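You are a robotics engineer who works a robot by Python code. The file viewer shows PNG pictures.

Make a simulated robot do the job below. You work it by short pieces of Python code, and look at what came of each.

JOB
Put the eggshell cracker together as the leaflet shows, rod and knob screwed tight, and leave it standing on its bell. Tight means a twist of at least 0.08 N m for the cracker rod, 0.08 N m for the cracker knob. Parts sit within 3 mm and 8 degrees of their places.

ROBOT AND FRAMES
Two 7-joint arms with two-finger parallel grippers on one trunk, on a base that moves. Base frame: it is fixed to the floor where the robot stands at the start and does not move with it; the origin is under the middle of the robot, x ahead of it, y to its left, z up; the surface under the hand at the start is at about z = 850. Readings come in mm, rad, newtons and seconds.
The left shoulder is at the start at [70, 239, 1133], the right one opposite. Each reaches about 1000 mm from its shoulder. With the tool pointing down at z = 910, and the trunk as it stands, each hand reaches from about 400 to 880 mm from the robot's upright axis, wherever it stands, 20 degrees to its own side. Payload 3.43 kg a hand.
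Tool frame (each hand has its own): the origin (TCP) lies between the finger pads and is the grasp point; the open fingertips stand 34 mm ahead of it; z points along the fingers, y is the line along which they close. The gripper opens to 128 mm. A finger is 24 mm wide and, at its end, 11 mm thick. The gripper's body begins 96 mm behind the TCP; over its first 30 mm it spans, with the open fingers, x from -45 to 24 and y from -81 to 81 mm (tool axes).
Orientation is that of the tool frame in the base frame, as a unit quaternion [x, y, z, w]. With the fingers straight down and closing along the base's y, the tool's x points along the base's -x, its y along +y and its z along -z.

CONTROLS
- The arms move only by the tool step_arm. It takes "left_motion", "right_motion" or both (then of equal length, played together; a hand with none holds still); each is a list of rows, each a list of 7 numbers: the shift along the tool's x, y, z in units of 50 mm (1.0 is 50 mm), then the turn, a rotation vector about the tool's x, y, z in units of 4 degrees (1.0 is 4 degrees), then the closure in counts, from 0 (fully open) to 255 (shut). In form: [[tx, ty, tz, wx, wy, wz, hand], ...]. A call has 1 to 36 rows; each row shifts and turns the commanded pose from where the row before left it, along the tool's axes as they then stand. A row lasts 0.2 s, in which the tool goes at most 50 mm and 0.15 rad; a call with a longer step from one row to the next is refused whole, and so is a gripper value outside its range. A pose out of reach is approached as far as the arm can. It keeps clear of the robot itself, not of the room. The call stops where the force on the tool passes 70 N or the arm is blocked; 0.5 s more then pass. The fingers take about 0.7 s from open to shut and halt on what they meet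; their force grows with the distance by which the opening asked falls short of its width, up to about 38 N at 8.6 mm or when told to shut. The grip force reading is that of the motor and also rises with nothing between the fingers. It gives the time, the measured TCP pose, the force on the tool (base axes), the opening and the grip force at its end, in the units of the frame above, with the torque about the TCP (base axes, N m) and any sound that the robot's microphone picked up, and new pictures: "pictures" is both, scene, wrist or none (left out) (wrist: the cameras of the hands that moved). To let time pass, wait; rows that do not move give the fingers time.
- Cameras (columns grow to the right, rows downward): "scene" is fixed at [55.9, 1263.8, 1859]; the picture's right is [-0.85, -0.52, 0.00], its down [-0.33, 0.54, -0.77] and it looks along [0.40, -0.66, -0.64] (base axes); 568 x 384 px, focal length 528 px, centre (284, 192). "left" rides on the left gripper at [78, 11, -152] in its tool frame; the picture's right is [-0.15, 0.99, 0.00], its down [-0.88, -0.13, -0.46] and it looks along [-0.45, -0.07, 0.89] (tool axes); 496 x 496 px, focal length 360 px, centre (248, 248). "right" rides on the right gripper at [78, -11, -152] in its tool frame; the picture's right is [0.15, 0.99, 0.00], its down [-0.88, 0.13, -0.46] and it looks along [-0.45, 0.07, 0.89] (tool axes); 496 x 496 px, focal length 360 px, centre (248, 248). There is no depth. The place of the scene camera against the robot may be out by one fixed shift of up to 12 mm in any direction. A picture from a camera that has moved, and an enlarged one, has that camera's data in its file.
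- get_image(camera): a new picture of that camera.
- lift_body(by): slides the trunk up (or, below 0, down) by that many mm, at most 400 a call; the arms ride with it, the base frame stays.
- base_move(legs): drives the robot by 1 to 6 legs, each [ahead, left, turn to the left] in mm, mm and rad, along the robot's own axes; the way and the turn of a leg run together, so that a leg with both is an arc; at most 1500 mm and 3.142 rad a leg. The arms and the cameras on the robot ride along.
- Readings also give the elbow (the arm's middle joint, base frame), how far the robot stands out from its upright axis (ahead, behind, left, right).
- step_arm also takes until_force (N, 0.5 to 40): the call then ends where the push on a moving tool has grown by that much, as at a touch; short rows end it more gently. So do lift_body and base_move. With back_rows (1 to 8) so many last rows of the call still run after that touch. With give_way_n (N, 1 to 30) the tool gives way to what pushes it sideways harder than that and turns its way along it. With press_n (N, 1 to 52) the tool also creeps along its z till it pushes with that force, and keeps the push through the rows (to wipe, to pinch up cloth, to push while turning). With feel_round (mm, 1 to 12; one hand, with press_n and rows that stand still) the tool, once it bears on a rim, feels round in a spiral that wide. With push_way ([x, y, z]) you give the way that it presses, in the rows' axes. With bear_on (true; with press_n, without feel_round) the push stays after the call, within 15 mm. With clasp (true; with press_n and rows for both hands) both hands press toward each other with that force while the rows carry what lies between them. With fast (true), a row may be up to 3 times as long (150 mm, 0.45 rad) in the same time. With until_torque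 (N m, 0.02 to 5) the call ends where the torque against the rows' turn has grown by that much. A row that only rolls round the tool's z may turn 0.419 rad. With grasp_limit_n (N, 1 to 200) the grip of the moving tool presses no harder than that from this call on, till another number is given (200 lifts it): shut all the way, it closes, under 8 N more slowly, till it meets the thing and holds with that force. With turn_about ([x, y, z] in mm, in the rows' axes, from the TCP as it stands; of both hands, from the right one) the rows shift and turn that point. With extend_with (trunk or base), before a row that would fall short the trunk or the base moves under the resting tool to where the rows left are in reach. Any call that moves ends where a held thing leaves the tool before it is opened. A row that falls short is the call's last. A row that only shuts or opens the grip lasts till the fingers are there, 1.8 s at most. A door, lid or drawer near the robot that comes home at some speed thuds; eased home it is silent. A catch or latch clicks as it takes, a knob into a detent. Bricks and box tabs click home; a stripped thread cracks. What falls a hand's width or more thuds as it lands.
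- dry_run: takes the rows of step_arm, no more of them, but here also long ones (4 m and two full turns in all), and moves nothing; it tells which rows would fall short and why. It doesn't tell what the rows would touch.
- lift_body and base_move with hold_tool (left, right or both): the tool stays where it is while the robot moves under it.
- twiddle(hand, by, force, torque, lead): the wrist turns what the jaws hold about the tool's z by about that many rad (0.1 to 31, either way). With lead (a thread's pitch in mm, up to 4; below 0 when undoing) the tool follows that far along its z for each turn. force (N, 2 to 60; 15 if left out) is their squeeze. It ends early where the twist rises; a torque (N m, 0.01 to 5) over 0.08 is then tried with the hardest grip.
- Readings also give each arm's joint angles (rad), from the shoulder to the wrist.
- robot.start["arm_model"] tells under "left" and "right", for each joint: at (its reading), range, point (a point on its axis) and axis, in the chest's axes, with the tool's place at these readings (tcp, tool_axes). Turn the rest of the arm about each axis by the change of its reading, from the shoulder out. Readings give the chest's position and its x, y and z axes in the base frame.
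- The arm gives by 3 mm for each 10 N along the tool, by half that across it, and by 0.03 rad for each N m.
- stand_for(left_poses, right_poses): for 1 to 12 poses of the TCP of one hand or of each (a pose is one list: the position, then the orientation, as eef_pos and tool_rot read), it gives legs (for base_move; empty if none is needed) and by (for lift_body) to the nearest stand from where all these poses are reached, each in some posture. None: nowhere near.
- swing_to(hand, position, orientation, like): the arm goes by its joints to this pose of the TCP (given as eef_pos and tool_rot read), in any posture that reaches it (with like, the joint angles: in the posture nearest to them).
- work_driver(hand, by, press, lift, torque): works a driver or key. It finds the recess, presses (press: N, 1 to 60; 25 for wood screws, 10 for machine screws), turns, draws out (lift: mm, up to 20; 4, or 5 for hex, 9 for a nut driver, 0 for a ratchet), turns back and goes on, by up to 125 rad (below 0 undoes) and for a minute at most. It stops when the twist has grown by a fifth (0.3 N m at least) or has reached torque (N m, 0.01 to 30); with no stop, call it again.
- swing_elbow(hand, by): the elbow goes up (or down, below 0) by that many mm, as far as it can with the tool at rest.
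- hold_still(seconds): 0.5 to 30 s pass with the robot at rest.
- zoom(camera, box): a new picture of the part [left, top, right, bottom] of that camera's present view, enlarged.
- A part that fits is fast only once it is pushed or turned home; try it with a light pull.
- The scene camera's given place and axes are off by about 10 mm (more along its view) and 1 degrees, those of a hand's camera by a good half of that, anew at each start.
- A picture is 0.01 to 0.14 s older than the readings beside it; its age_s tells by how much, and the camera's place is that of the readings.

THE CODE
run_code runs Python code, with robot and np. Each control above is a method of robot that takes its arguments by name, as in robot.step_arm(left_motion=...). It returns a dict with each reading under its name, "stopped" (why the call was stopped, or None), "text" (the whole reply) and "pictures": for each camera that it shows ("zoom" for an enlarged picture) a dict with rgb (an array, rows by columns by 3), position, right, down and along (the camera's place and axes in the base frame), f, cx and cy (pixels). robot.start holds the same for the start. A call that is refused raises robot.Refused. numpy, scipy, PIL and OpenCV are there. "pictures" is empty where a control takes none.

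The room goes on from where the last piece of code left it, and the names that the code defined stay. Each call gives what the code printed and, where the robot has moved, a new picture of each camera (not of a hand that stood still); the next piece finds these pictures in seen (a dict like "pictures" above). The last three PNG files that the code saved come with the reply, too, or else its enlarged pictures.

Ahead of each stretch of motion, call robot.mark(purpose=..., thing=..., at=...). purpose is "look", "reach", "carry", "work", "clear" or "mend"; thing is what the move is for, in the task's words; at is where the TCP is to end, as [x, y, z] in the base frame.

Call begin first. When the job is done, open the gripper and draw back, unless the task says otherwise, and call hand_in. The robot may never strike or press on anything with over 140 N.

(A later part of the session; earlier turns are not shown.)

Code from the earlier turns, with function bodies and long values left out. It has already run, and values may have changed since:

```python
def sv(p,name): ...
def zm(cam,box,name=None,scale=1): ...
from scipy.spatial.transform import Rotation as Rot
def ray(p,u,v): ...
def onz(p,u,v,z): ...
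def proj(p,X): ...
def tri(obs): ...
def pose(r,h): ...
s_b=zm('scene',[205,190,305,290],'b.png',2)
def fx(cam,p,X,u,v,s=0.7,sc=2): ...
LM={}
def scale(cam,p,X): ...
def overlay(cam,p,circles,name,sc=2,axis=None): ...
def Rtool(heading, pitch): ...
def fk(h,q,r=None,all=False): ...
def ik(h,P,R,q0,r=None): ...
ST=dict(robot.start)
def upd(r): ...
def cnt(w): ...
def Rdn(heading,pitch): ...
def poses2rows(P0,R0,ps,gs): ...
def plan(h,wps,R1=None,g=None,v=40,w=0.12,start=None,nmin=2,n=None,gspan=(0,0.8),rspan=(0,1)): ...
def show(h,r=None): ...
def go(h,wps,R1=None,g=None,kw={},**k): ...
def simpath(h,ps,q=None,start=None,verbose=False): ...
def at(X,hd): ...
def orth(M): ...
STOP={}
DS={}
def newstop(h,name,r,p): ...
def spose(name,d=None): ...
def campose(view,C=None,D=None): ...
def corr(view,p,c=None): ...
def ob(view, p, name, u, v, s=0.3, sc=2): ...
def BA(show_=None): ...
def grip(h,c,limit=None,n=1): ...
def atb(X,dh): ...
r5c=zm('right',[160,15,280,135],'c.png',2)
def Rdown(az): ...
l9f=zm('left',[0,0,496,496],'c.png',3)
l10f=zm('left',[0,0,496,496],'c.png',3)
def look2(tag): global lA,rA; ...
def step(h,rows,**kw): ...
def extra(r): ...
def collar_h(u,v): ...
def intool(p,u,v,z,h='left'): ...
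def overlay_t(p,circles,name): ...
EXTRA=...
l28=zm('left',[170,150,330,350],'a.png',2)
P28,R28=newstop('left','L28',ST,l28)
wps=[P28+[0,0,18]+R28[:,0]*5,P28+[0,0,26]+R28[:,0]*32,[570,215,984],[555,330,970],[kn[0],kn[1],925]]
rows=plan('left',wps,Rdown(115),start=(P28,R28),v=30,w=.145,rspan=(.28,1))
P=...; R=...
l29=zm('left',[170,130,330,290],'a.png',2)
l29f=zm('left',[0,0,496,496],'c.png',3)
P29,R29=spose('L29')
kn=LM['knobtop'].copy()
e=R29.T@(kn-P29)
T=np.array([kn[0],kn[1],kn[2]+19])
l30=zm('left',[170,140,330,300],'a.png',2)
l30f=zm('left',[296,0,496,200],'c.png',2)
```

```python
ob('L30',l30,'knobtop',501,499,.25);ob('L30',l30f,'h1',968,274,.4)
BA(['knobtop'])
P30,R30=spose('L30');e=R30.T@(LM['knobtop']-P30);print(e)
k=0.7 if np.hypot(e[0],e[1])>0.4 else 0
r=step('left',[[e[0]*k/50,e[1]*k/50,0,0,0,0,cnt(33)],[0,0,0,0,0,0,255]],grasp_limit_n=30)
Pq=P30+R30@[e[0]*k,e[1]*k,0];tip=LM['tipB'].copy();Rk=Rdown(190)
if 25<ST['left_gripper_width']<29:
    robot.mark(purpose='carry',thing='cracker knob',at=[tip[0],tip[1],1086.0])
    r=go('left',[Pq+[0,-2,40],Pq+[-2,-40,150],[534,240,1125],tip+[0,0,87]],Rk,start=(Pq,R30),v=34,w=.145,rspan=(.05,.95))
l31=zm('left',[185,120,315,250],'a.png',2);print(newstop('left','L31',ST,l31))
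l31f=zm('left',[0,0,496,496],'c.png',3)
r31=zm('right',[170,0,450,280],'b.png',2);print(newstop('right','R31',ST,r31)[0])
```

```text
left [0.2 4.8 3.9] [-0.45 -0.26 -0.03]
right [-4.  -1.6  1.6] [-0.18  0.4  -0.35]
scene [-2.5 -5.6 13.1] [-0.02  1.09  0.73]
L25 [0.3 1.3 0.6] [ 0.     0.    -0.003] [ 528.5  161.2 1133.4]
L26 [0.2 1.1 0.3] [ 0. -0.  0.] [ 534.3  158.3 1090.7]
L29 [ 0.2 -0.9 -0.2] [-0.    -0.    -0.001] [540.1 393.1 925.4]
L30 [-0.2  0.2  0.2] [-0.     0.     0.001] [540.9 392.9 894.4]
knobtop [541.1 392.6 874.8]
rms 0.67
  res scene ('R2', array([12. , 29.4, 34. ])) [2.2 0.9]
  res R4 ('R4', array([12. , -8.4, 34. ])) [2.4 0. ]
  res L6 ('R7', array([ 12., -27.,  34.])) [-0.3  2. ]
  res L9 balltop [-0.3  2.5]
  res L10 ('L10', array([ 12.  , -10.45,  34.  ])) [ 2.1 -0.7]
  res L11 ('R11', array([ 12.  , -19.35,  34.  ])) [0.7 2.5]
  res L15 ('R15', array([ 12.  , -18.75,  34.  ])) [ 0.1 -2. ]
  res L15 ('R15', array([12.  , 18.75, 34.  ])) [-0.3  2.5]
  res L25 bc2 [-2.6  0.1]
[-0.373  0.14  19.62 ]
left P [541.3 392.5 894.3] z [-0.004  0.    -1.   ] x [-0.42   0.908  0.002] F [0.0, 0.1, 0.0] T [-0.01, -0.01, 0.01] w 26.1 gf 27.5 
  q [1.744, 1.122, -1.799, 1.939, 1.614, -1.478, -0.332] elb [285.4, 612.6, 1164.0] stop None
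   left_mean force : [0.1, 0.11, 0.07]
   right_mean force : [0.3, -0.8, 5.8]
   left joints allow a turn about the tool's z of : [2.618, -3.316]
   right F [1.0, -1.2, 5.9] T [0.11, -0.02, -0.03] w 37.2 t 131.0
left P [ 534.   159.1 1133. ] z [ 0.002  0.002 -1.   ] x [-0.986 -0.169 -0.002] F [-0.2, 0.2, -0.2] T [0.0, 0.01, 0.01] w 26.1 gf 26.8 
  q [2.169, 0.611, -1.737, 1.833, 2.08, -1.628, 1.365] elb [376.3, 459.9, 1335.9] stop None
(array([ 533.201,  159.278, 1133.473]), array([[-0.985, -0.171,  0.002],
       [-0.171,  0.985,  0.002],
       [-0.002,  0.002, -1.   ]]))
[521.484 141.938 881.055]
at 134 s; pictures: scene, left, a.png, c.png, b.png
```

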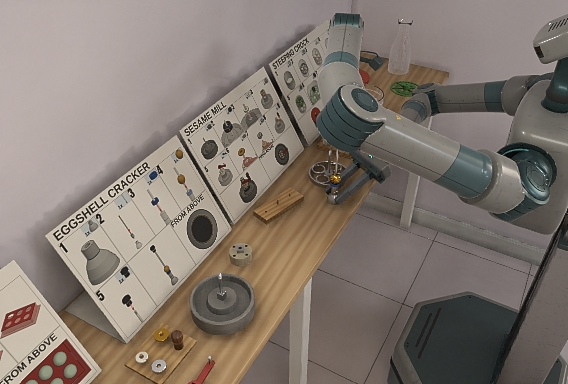

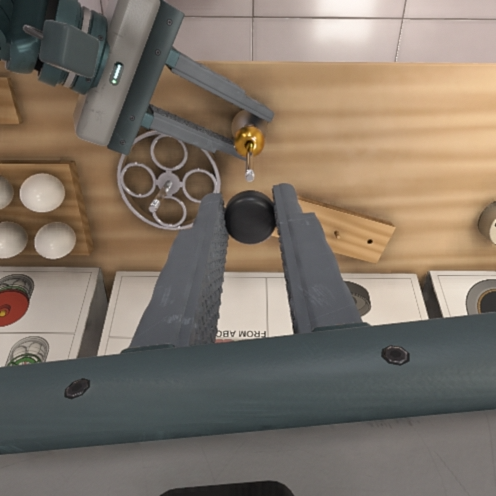

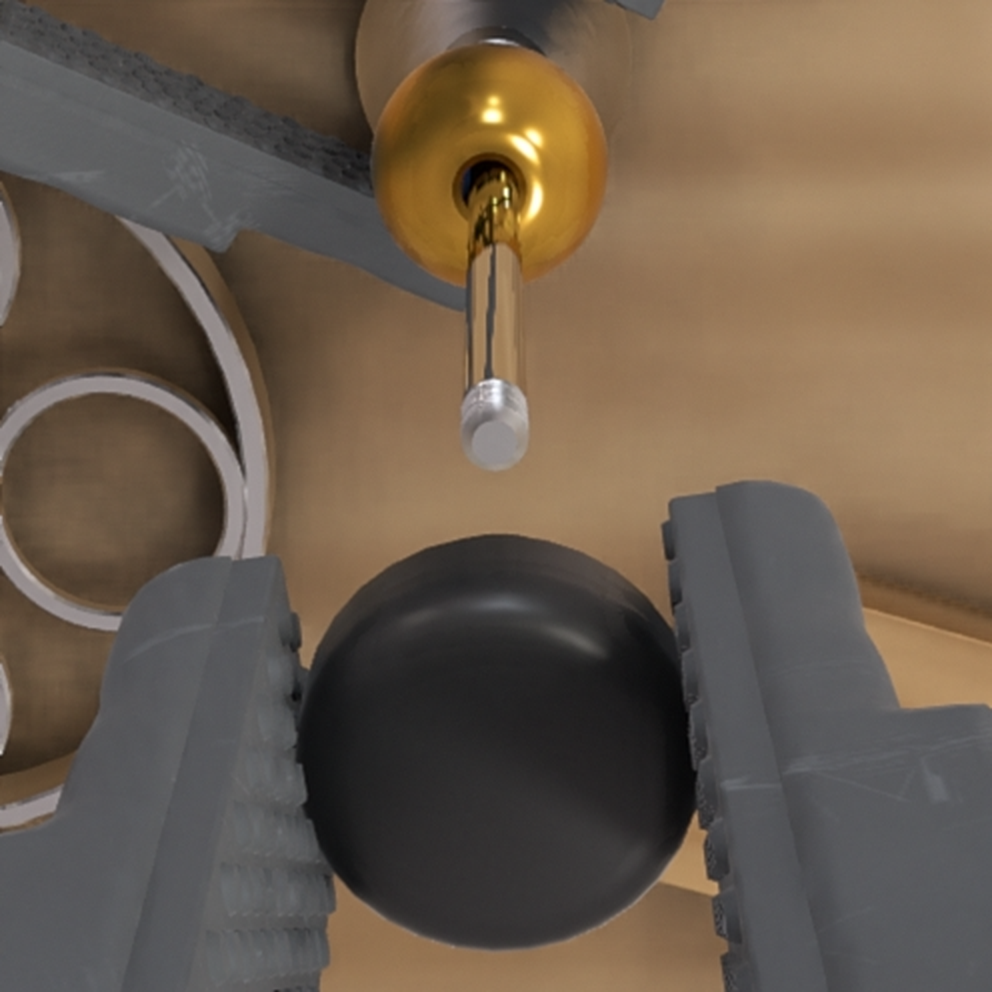

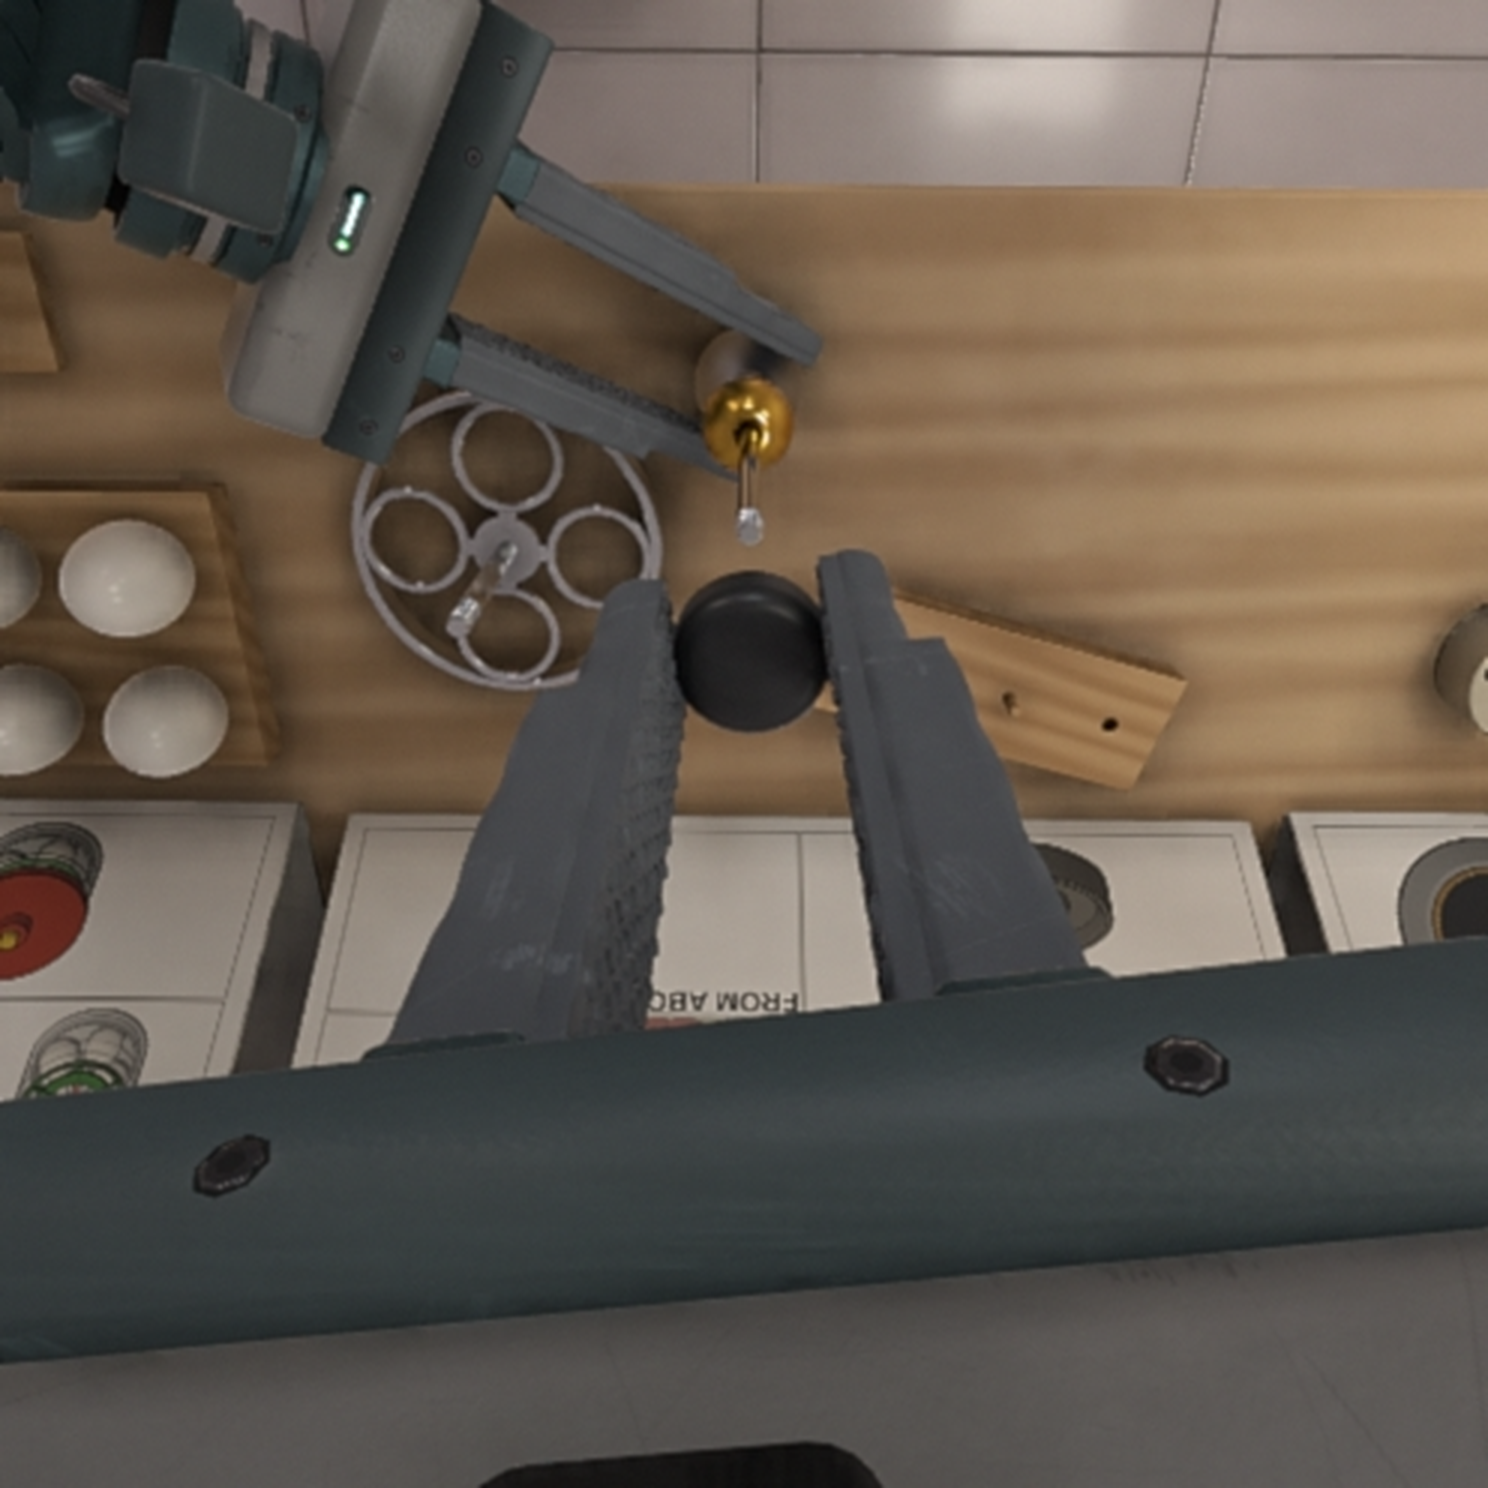

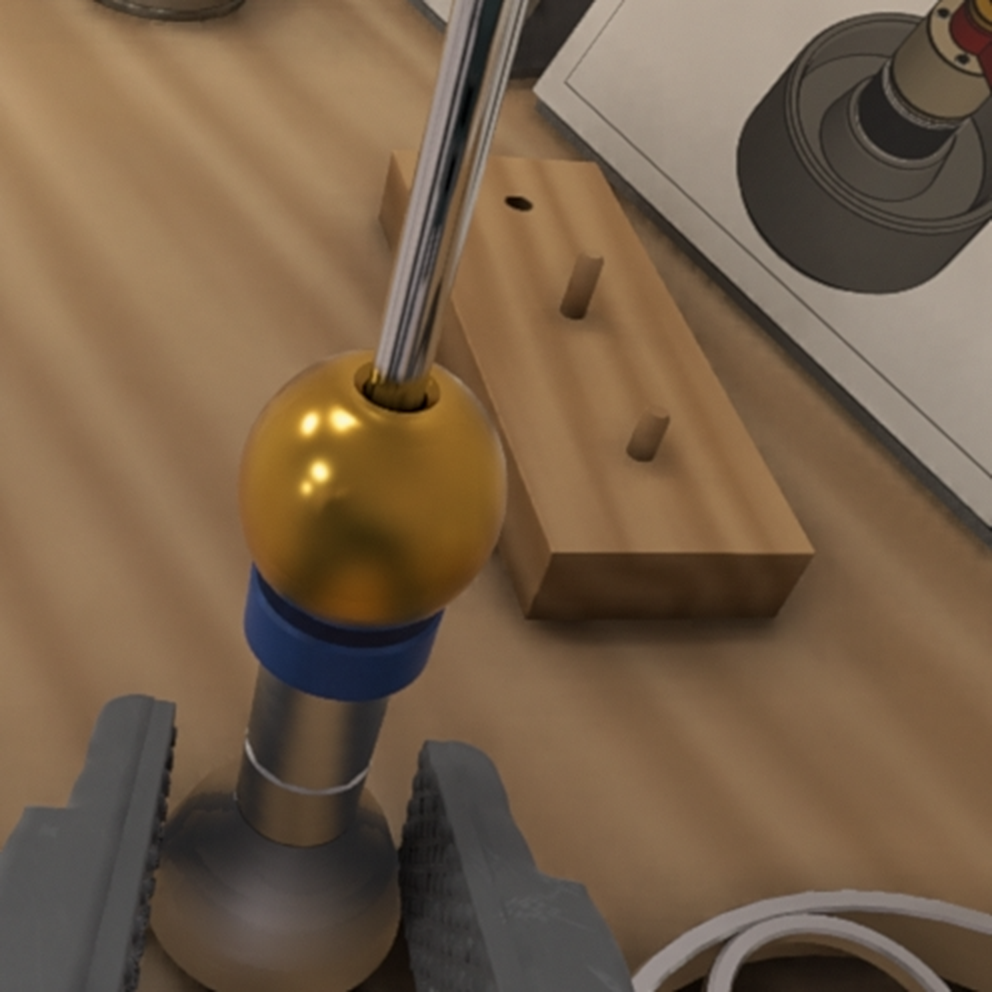

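```python
ob('L31',l31,'tipC',494,442,.15);ob('L31',l31,'ballC',490,165,.15);ob('R31',r31,'ballC',373,489,.3)
for n,uv in dict(bc1=(1187,682),bc4=(1131,789),post=(457,627),eb1=(208,492),lf1=(1231,834),lf2=(1312,825)).items(): ob('L31',l31f,n,*uv,s=.5,sc=3)
for n,uv in dict(bc2=(553,551),bc3=(816,552),bc1=(391,151),lf1=(566,83),bc4=(595,163)).items(): ob('R31',r31,n,*uv,s=.3)
LM['tipC']=LM['tipB'].copy()
EXTRA+=[lambda L:(L['tipA'][2]-L['tipC'][2])/.05,lambda L:(L['tipC'][0]-L['ballC'][0])/.7,lambda L:(L['tipC'][1]-L['ballC'][1])/.7]
BA(['tipB','tipC','ballC','ringB'])
P31,R31=spose('L31');e=R31.T@(LM['tipC']-P31);ck=intool(l31,497.5,775,19.6);print(R31[:,2],e,ck)
tip=LM['tipC'].copy();T=tip-Rk@[ck[0],0,0]+[0,0,45.3+3];T[:2]=T[:2]*.75+P31[:2]*.25
r=go('left',[T],orth(Rk*.6+R31*.4),start=(P31,R31),nmin=4)
l32=zm('left',[185,120,315,250],'a.png',2);print(newstop('left','L32',ST,l32),T)
l32f=zm('left',[0,0,496,496],'c.png',3)
s32=zm('scene',[310,115,360,165],'b.png',2)
```

```text
left [0.2 4.7 3.9] [-0.47 -0.27 -0.03]
right [-4.  -1.5  1.7] [-0.17  0.4  -0.33]
scene [-2.5 -5.6 13.1] [-0.02  1.09  0.73]
L29 [ 0.2 -0.9 -0.1] [-0.    -0.    -0.001] [540.  393.1 925.5]
L30 [-0.3  0.2  0.2] [-0.     0.     0.001] [540.9 392.9 894.5]
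L31 [ 0.6 -0.2 -0.3] [-0.    -0.001 -0.   ] [ 533.8  159.  1133.2]
R31 [ 0.3 -0.4 -0.4] [ 0.     0.    -0.002] [521.7 141.5 880.6]
tipB [ 531.2  159.2 1047. ]
tipC [ 531.7  158.7 1047. ]
ballC [530.8 158.4 931.5]
ringB [531.7 159.5 916. ]
rms 0.67
  res scene ('R2', array([12. , 29.4, 34. ])) [2.2 0.9]
  res R4 ('R4', array([12. , -8.4, 34. ])) [2.4 0. ]
  res L6 ('R7', array([ 12., -27.,  34.])) [-0.3  2. ]
  res L9 balltop [-0.3  2.5]
  res L10 ('L10', array([ 12.  , -10.45,  34.  ])) [ 2.1 -0.7]
  res L11 ('R11', array([ 12.  , -19.35,  34.  ])) [0.7 2.5]
  res L15 ('R15', array([ 12.  , -18.75,  34.  ])) [ 0. -2.]
  res L15 ('R15', array([12.  , 18.75, 34.  ])) [-0.3  2.5]
  res L25 bc2 [-2.6  0. ]
[ 0.003  0.002 -1.   ] [ 2.375 -0.053 86.171] [-0.848 -0.28  19.6  ]
left P [ 528.5  159.  1094.5] z [-0.     0.002 -1.   ] x [-0.984 -0.177 -0.   ] F [-1.0, 0.5, -1.3] T [-0.01, 0.0, 0.01] w 26.1 gf 27.2 
  q [2.121, 0.63, -1.754, 1.904, 2.028, -1.573, 1.412] elb [383.2, 466.3, 1315.9] stop None
(array([ 528.757,  159.148, 1094.154]), array([[-0.984, -0.178,  0.   ],
       [-0.178,  0.984,  0.002],
       [-0.   ,  0.002, -1.   ]])) [ 531.603  158.71  1095.34 ]
at 136 s; pictures: scene, left, a.png, c.png, b.png
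```

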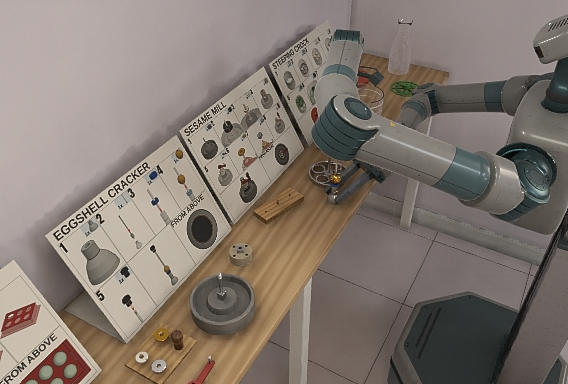

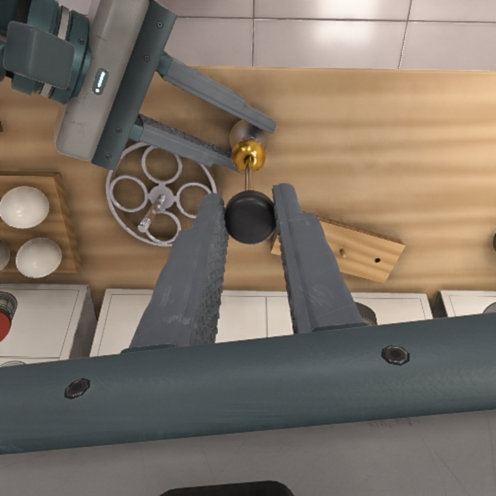

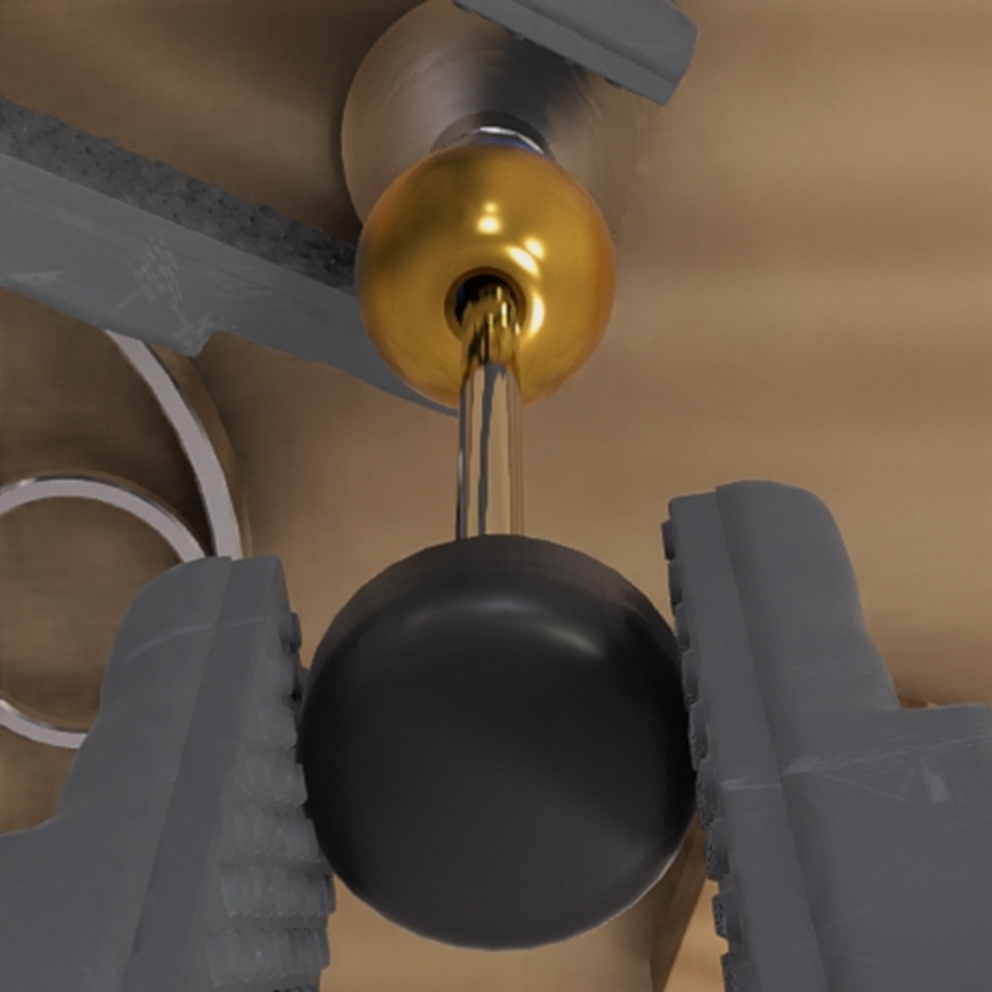

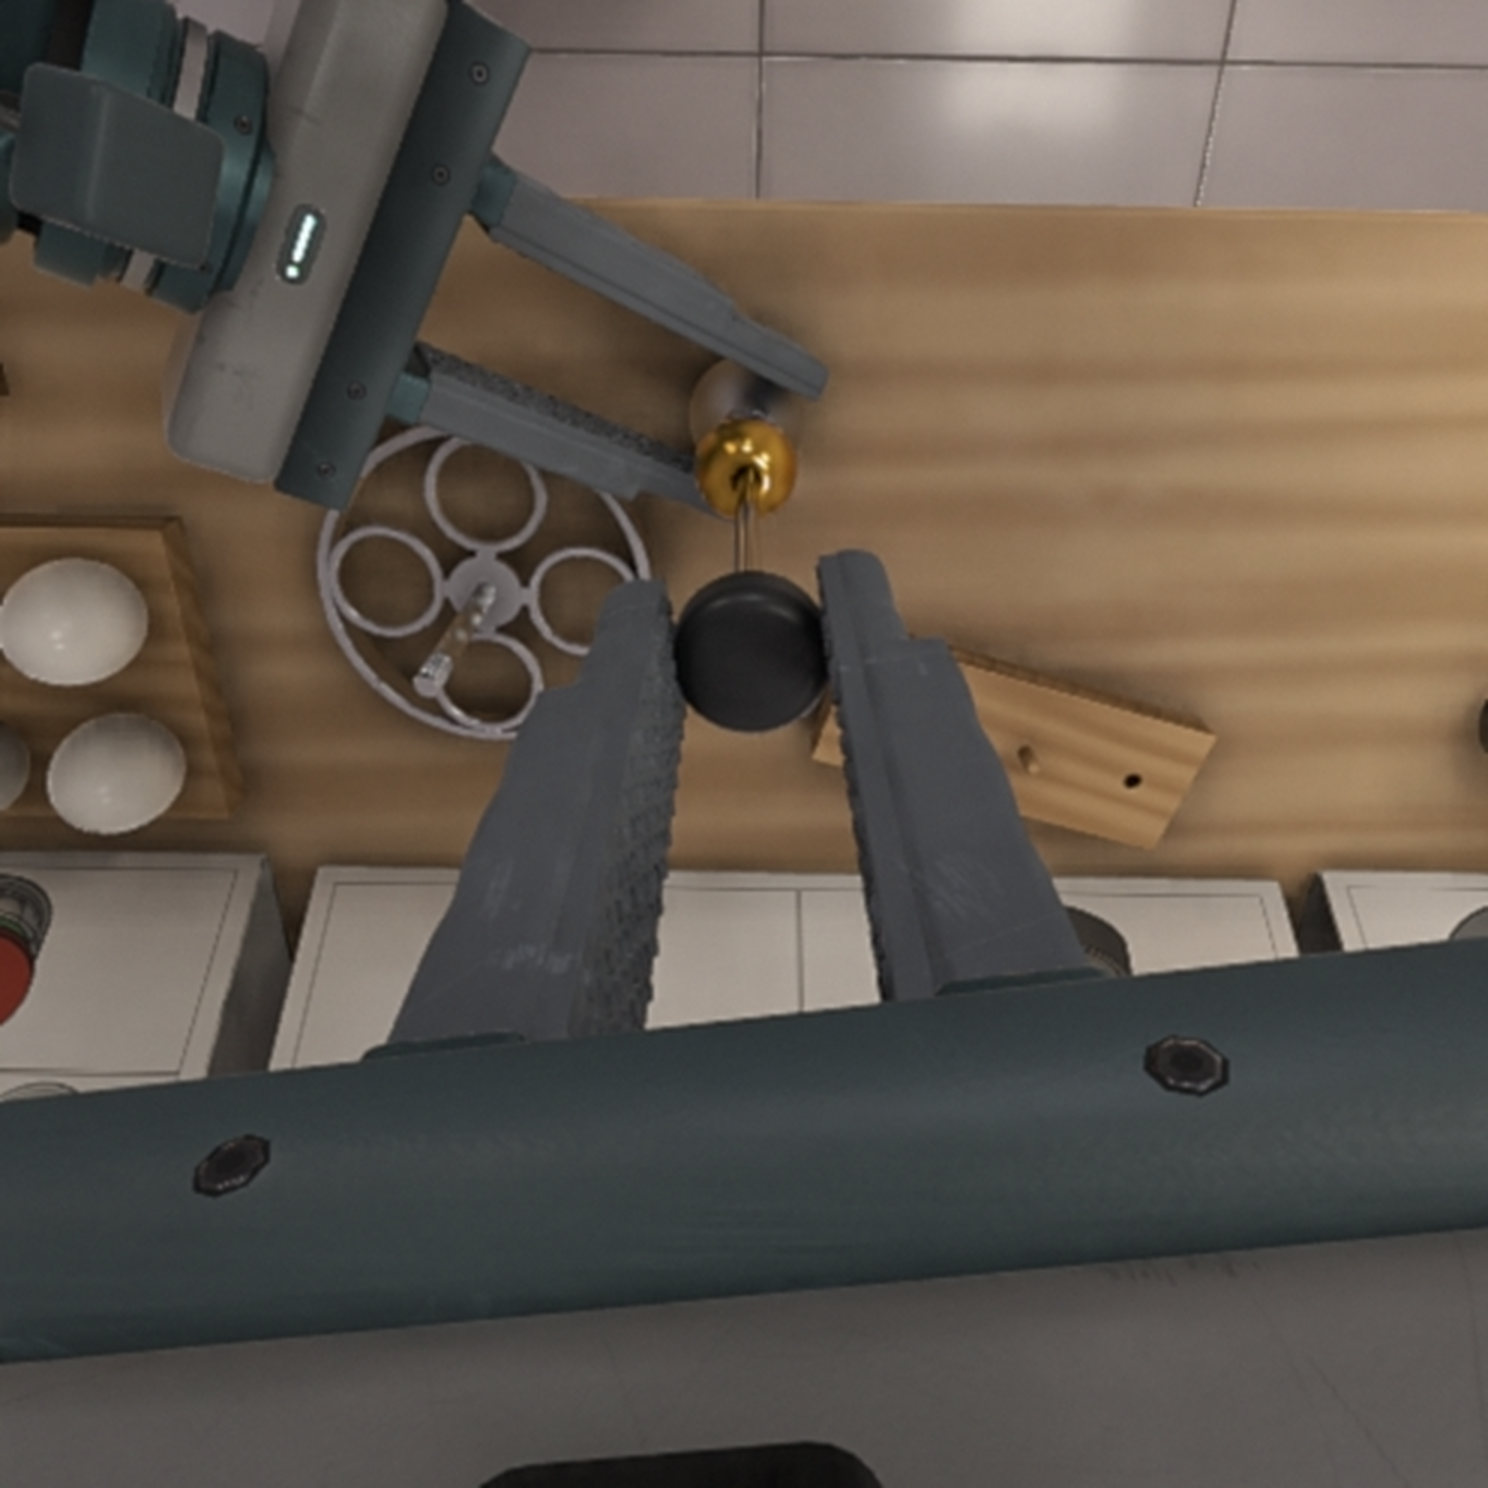

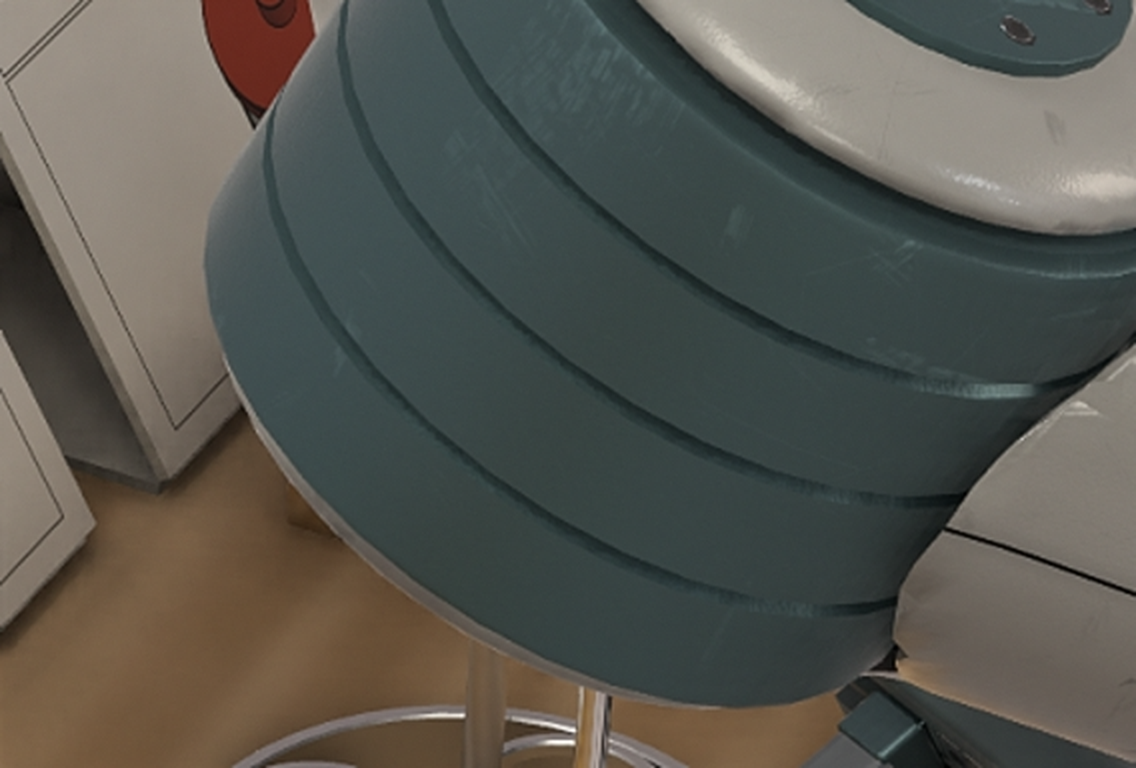

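```python
ob('L32',l32,'ballC',486,276,.15)
for n,uv in dict(bc1=(1217,736),bc4=(1155,848),post=(427,686),eb1=(159,532),lf1=(1260,894),lf2=(1346,886),bc3=(810,757)).items(): ob('L32',l32f,n,*uv,s=.5,sc=3)
BA(['tipC','ballC'])
P32,R32=spose('L32');e=R32.T@(LM['tipC']-P32);print(R32[:,2],e,ck,e-ck,proj(corr('L32',l32),LM['tipC']-[0,0,20])*2)
```

```text
left [0.2 4.7 3.8] [-0.48 -0.27 -0.02]
right [-4.  -1.5  1.7] [-0.17  0.41 -0.33]
scene [-2.4 -5.4 13.2] [-0.01  1.09  0.73]
L30 [-0.3  0.2  0.2] [-0.     0.     0.001] [540.8 392.9 894.5]
L31 [ 0.5 -0.2 -0.3] [-0.001 -0.001 -0.   ] [ 533.7  159.1 1133.2]
R31 [ 0.2 -0.5 -0.4] [ 0.    -0.    -0.002] [521.6 141.5 880.6]
L32 [0.7 0.1 0.1] [ 0.001 -0.    -0.001] [ 529.5  159.3 1094.3]
tipC [ 531.6  158.8 1047. ]
ballC [530.8 158.5 931.5]
rms 0.67
  res scene ('R2', array([12. , 29.4, 34. ])) [2.2 1. ]
  res R4 ('R4', array([12. , -8.4, 34. ])) [2.5 0. ]
  res L6 ('R7', array([ 12., -27.,  34.])) [-0.3  2. ]
  res L9 balltop [-0.2  2.5]
  res L10 ('L10', array([ 12.  , -10.45,  34.  ])) [ 2.1 -0.7]
  res L11 ('R11', array([ 12.  , -19.35,  34.  ])) [0.7 2.5]
  res L15 ('R15', array([ 12.  , -18.75,  34.  ])) [ 0.1 -2.1]
  res L15 ('R15', array([12.  , 18.75, 34.  ])) [-0.3  2.5]
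  res L23 bc4 [-2.1  0.1]
  res L25 bc2 [-2.6  0.1]
  res L32 bc3 [3.  0.5]
[ 0.     0.003 -1.   ] [-1.98  -1.018 47.28 ] [-0.848 -0.28  19.6  ] [-1.133 -0.738 27.68 ] [489.457 559.88 ]
at 136 s; pictures: none, as the robot has not moved
```

```python
r=step('left',[[-0.8/50,-0.5/50,0.5/50,0,0,0,255]]+[[0,0,1/50,0,0,0,255]]*11,until_force=4)
l33=zm('left',[185,120,315,250],'a.png',2);print(newstop('left','L33',ST,l33))
l33f=zm('left',[0,0,496,496],'c.png',3)
r33=zm('right',[170,0,450,280],'b.png',2)
```

```text
left P [ 529.5  158.2 1086.9] z [ 0.  0. -1.] x [-0.984 -0.179 -0.   ] F [0.4, -0.6, -0.5] T [-0.03, 0.01, -0.03] w 26.1 gf 27.1 
  q [2.107, 0.63, -1.756, 1.909, 2.018, -1.564, 1.415] elb [386.6, 464.8, 1313.0] stop stopped in row 12 (left hand): the force on the tool changed by as much as was asked; the commanded pose now lies on the row's line, as far along as the tool got
   left joints allow a turn about the tool's z of : [4.538, -1.92]
   stopped in row 12 (left hand) : the force on the tool changed by as much as was asked; the commanded pose now lies on the row's line, as far along as the tool got
   right F [0.1, 0.6, 1.0] T [0.01, -0.03, 0.05] w 37.2 t 138.4
(array([ 529.594,  158.365, 1086.769]), array([[-0.984, -0.179, -0.001],
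       [-0.179,  0.984,  0.001],
       [ 0.001,  0.001, -1.   ]]))
at 138 s; pictures: scene, left, a.png, c.png, b.png
```

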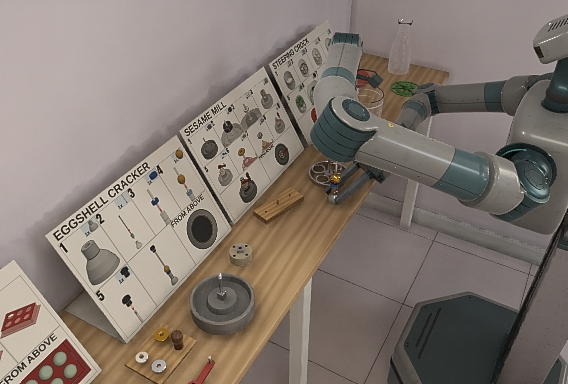

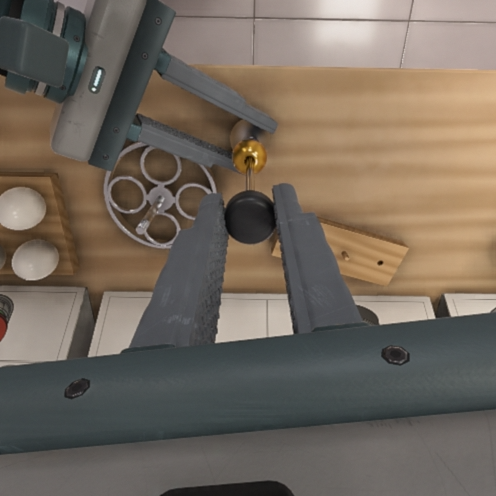

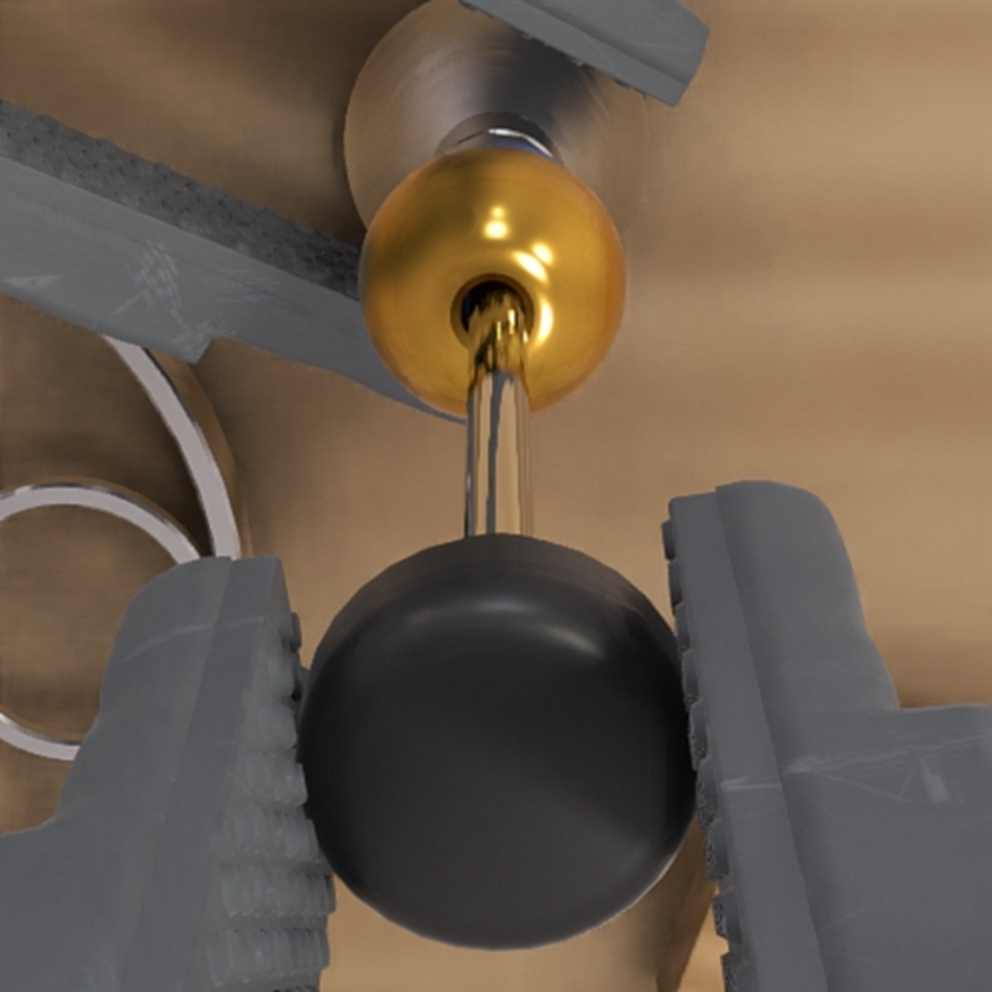

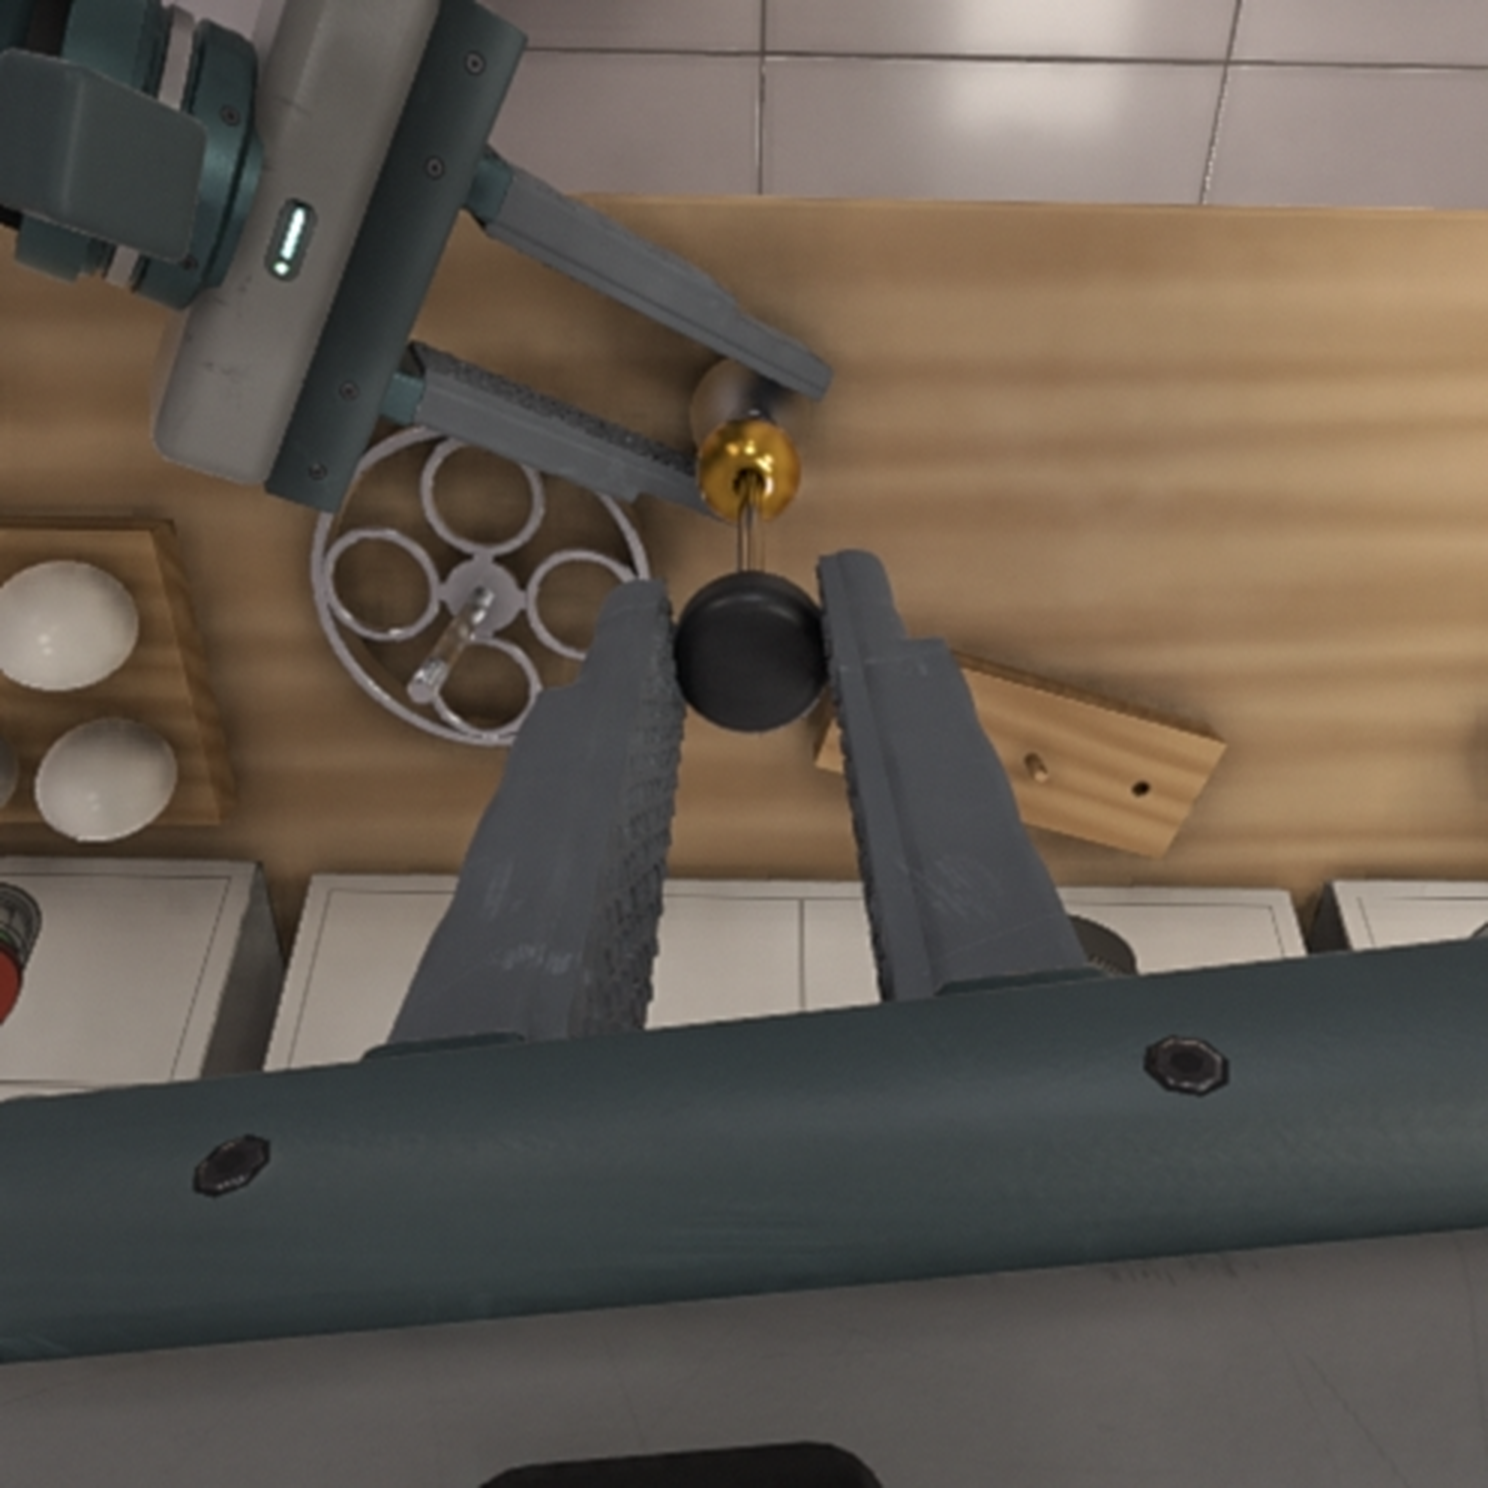

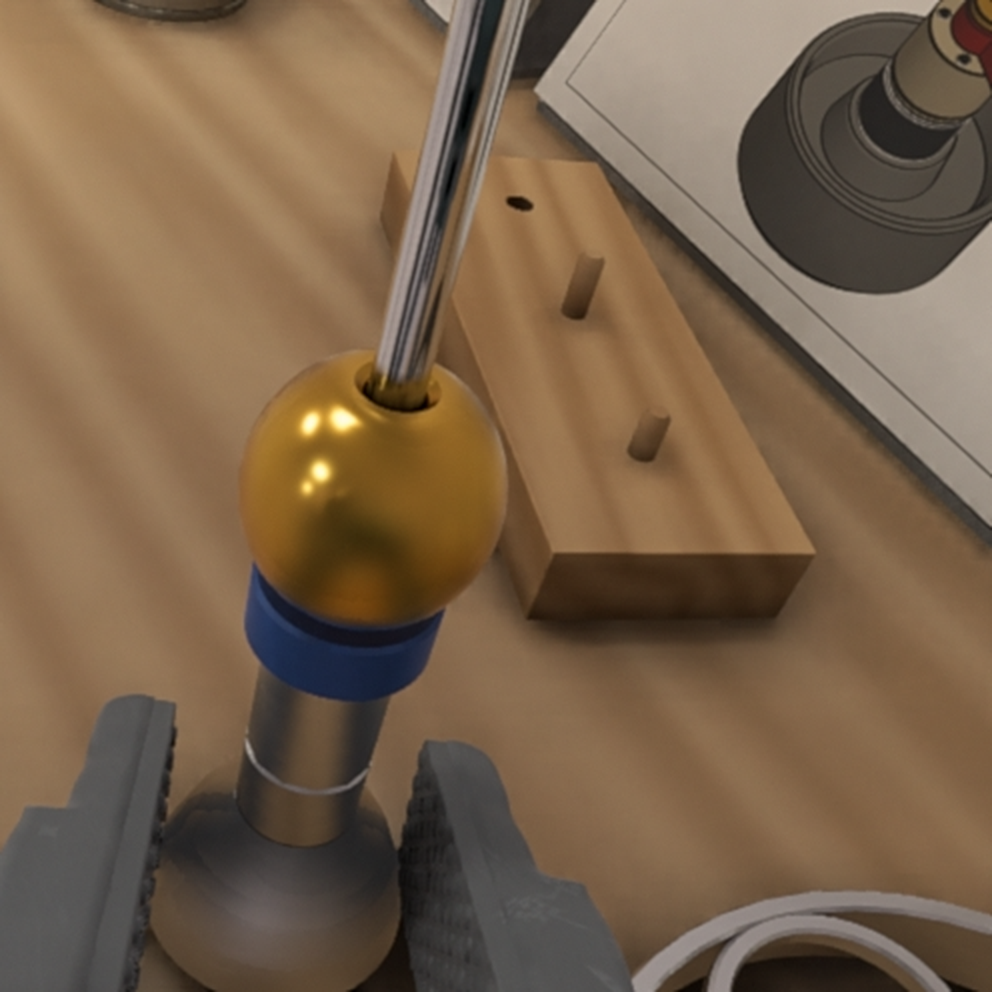

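```python
robot.mark(purpose='work',thing='cracker knob',at=[531.3,158.8,1083.0])
rows=[[0,0,0,0,0,a,255] for a in [0,0,2,4]+[5.5]*7+[4.5,2.5]]
try: r=step('left',rows,press_n=4,turn_about=[-0.7,0,0])
except robot.Refused as ex:
    print('refused',ex); r=step('left',rows,press_n=4)
l34=zm('left',[185,120,315,250],'a.png',2);print(newstop('left','L34',ST,l34))
l34f=zm('left',[0,0,496,496],'c.png',3)
r34=zm('right',[170,0,450,280],'b.png',2)
```

```text
left P [ 531.9  157.  1086.5] z [-0.002  0.    -1.   ] x [ 0.96  -0.279 -0.002] F [0.6, -0.3, 5.0] T [0.03, -0.07, 0.01] w 26.1 gf 27.9 
  q [1.723, 0.604, -1.23, 1.906, 1.841, -1.927, -2.054] elb [430.4, 457.8, 1200.0] stop None
   left joints allow a turn about the tool's z of : [0.873, -5.236]
   right F [-0.2, 2.2, 1.6] T [0.06, -0.06, 0.0] w 36.8 t 142.2
(array([ 531.378,  157.583, 1086.47 ]), array([[ 0.96 , -0.279, -0.001],
       [-0.279, -0.96 , -0.001],
       [-0.001,  0.001, -1.   ]]))
at 142 s; pictures: scene, left, a.png, c.png, b.png
```

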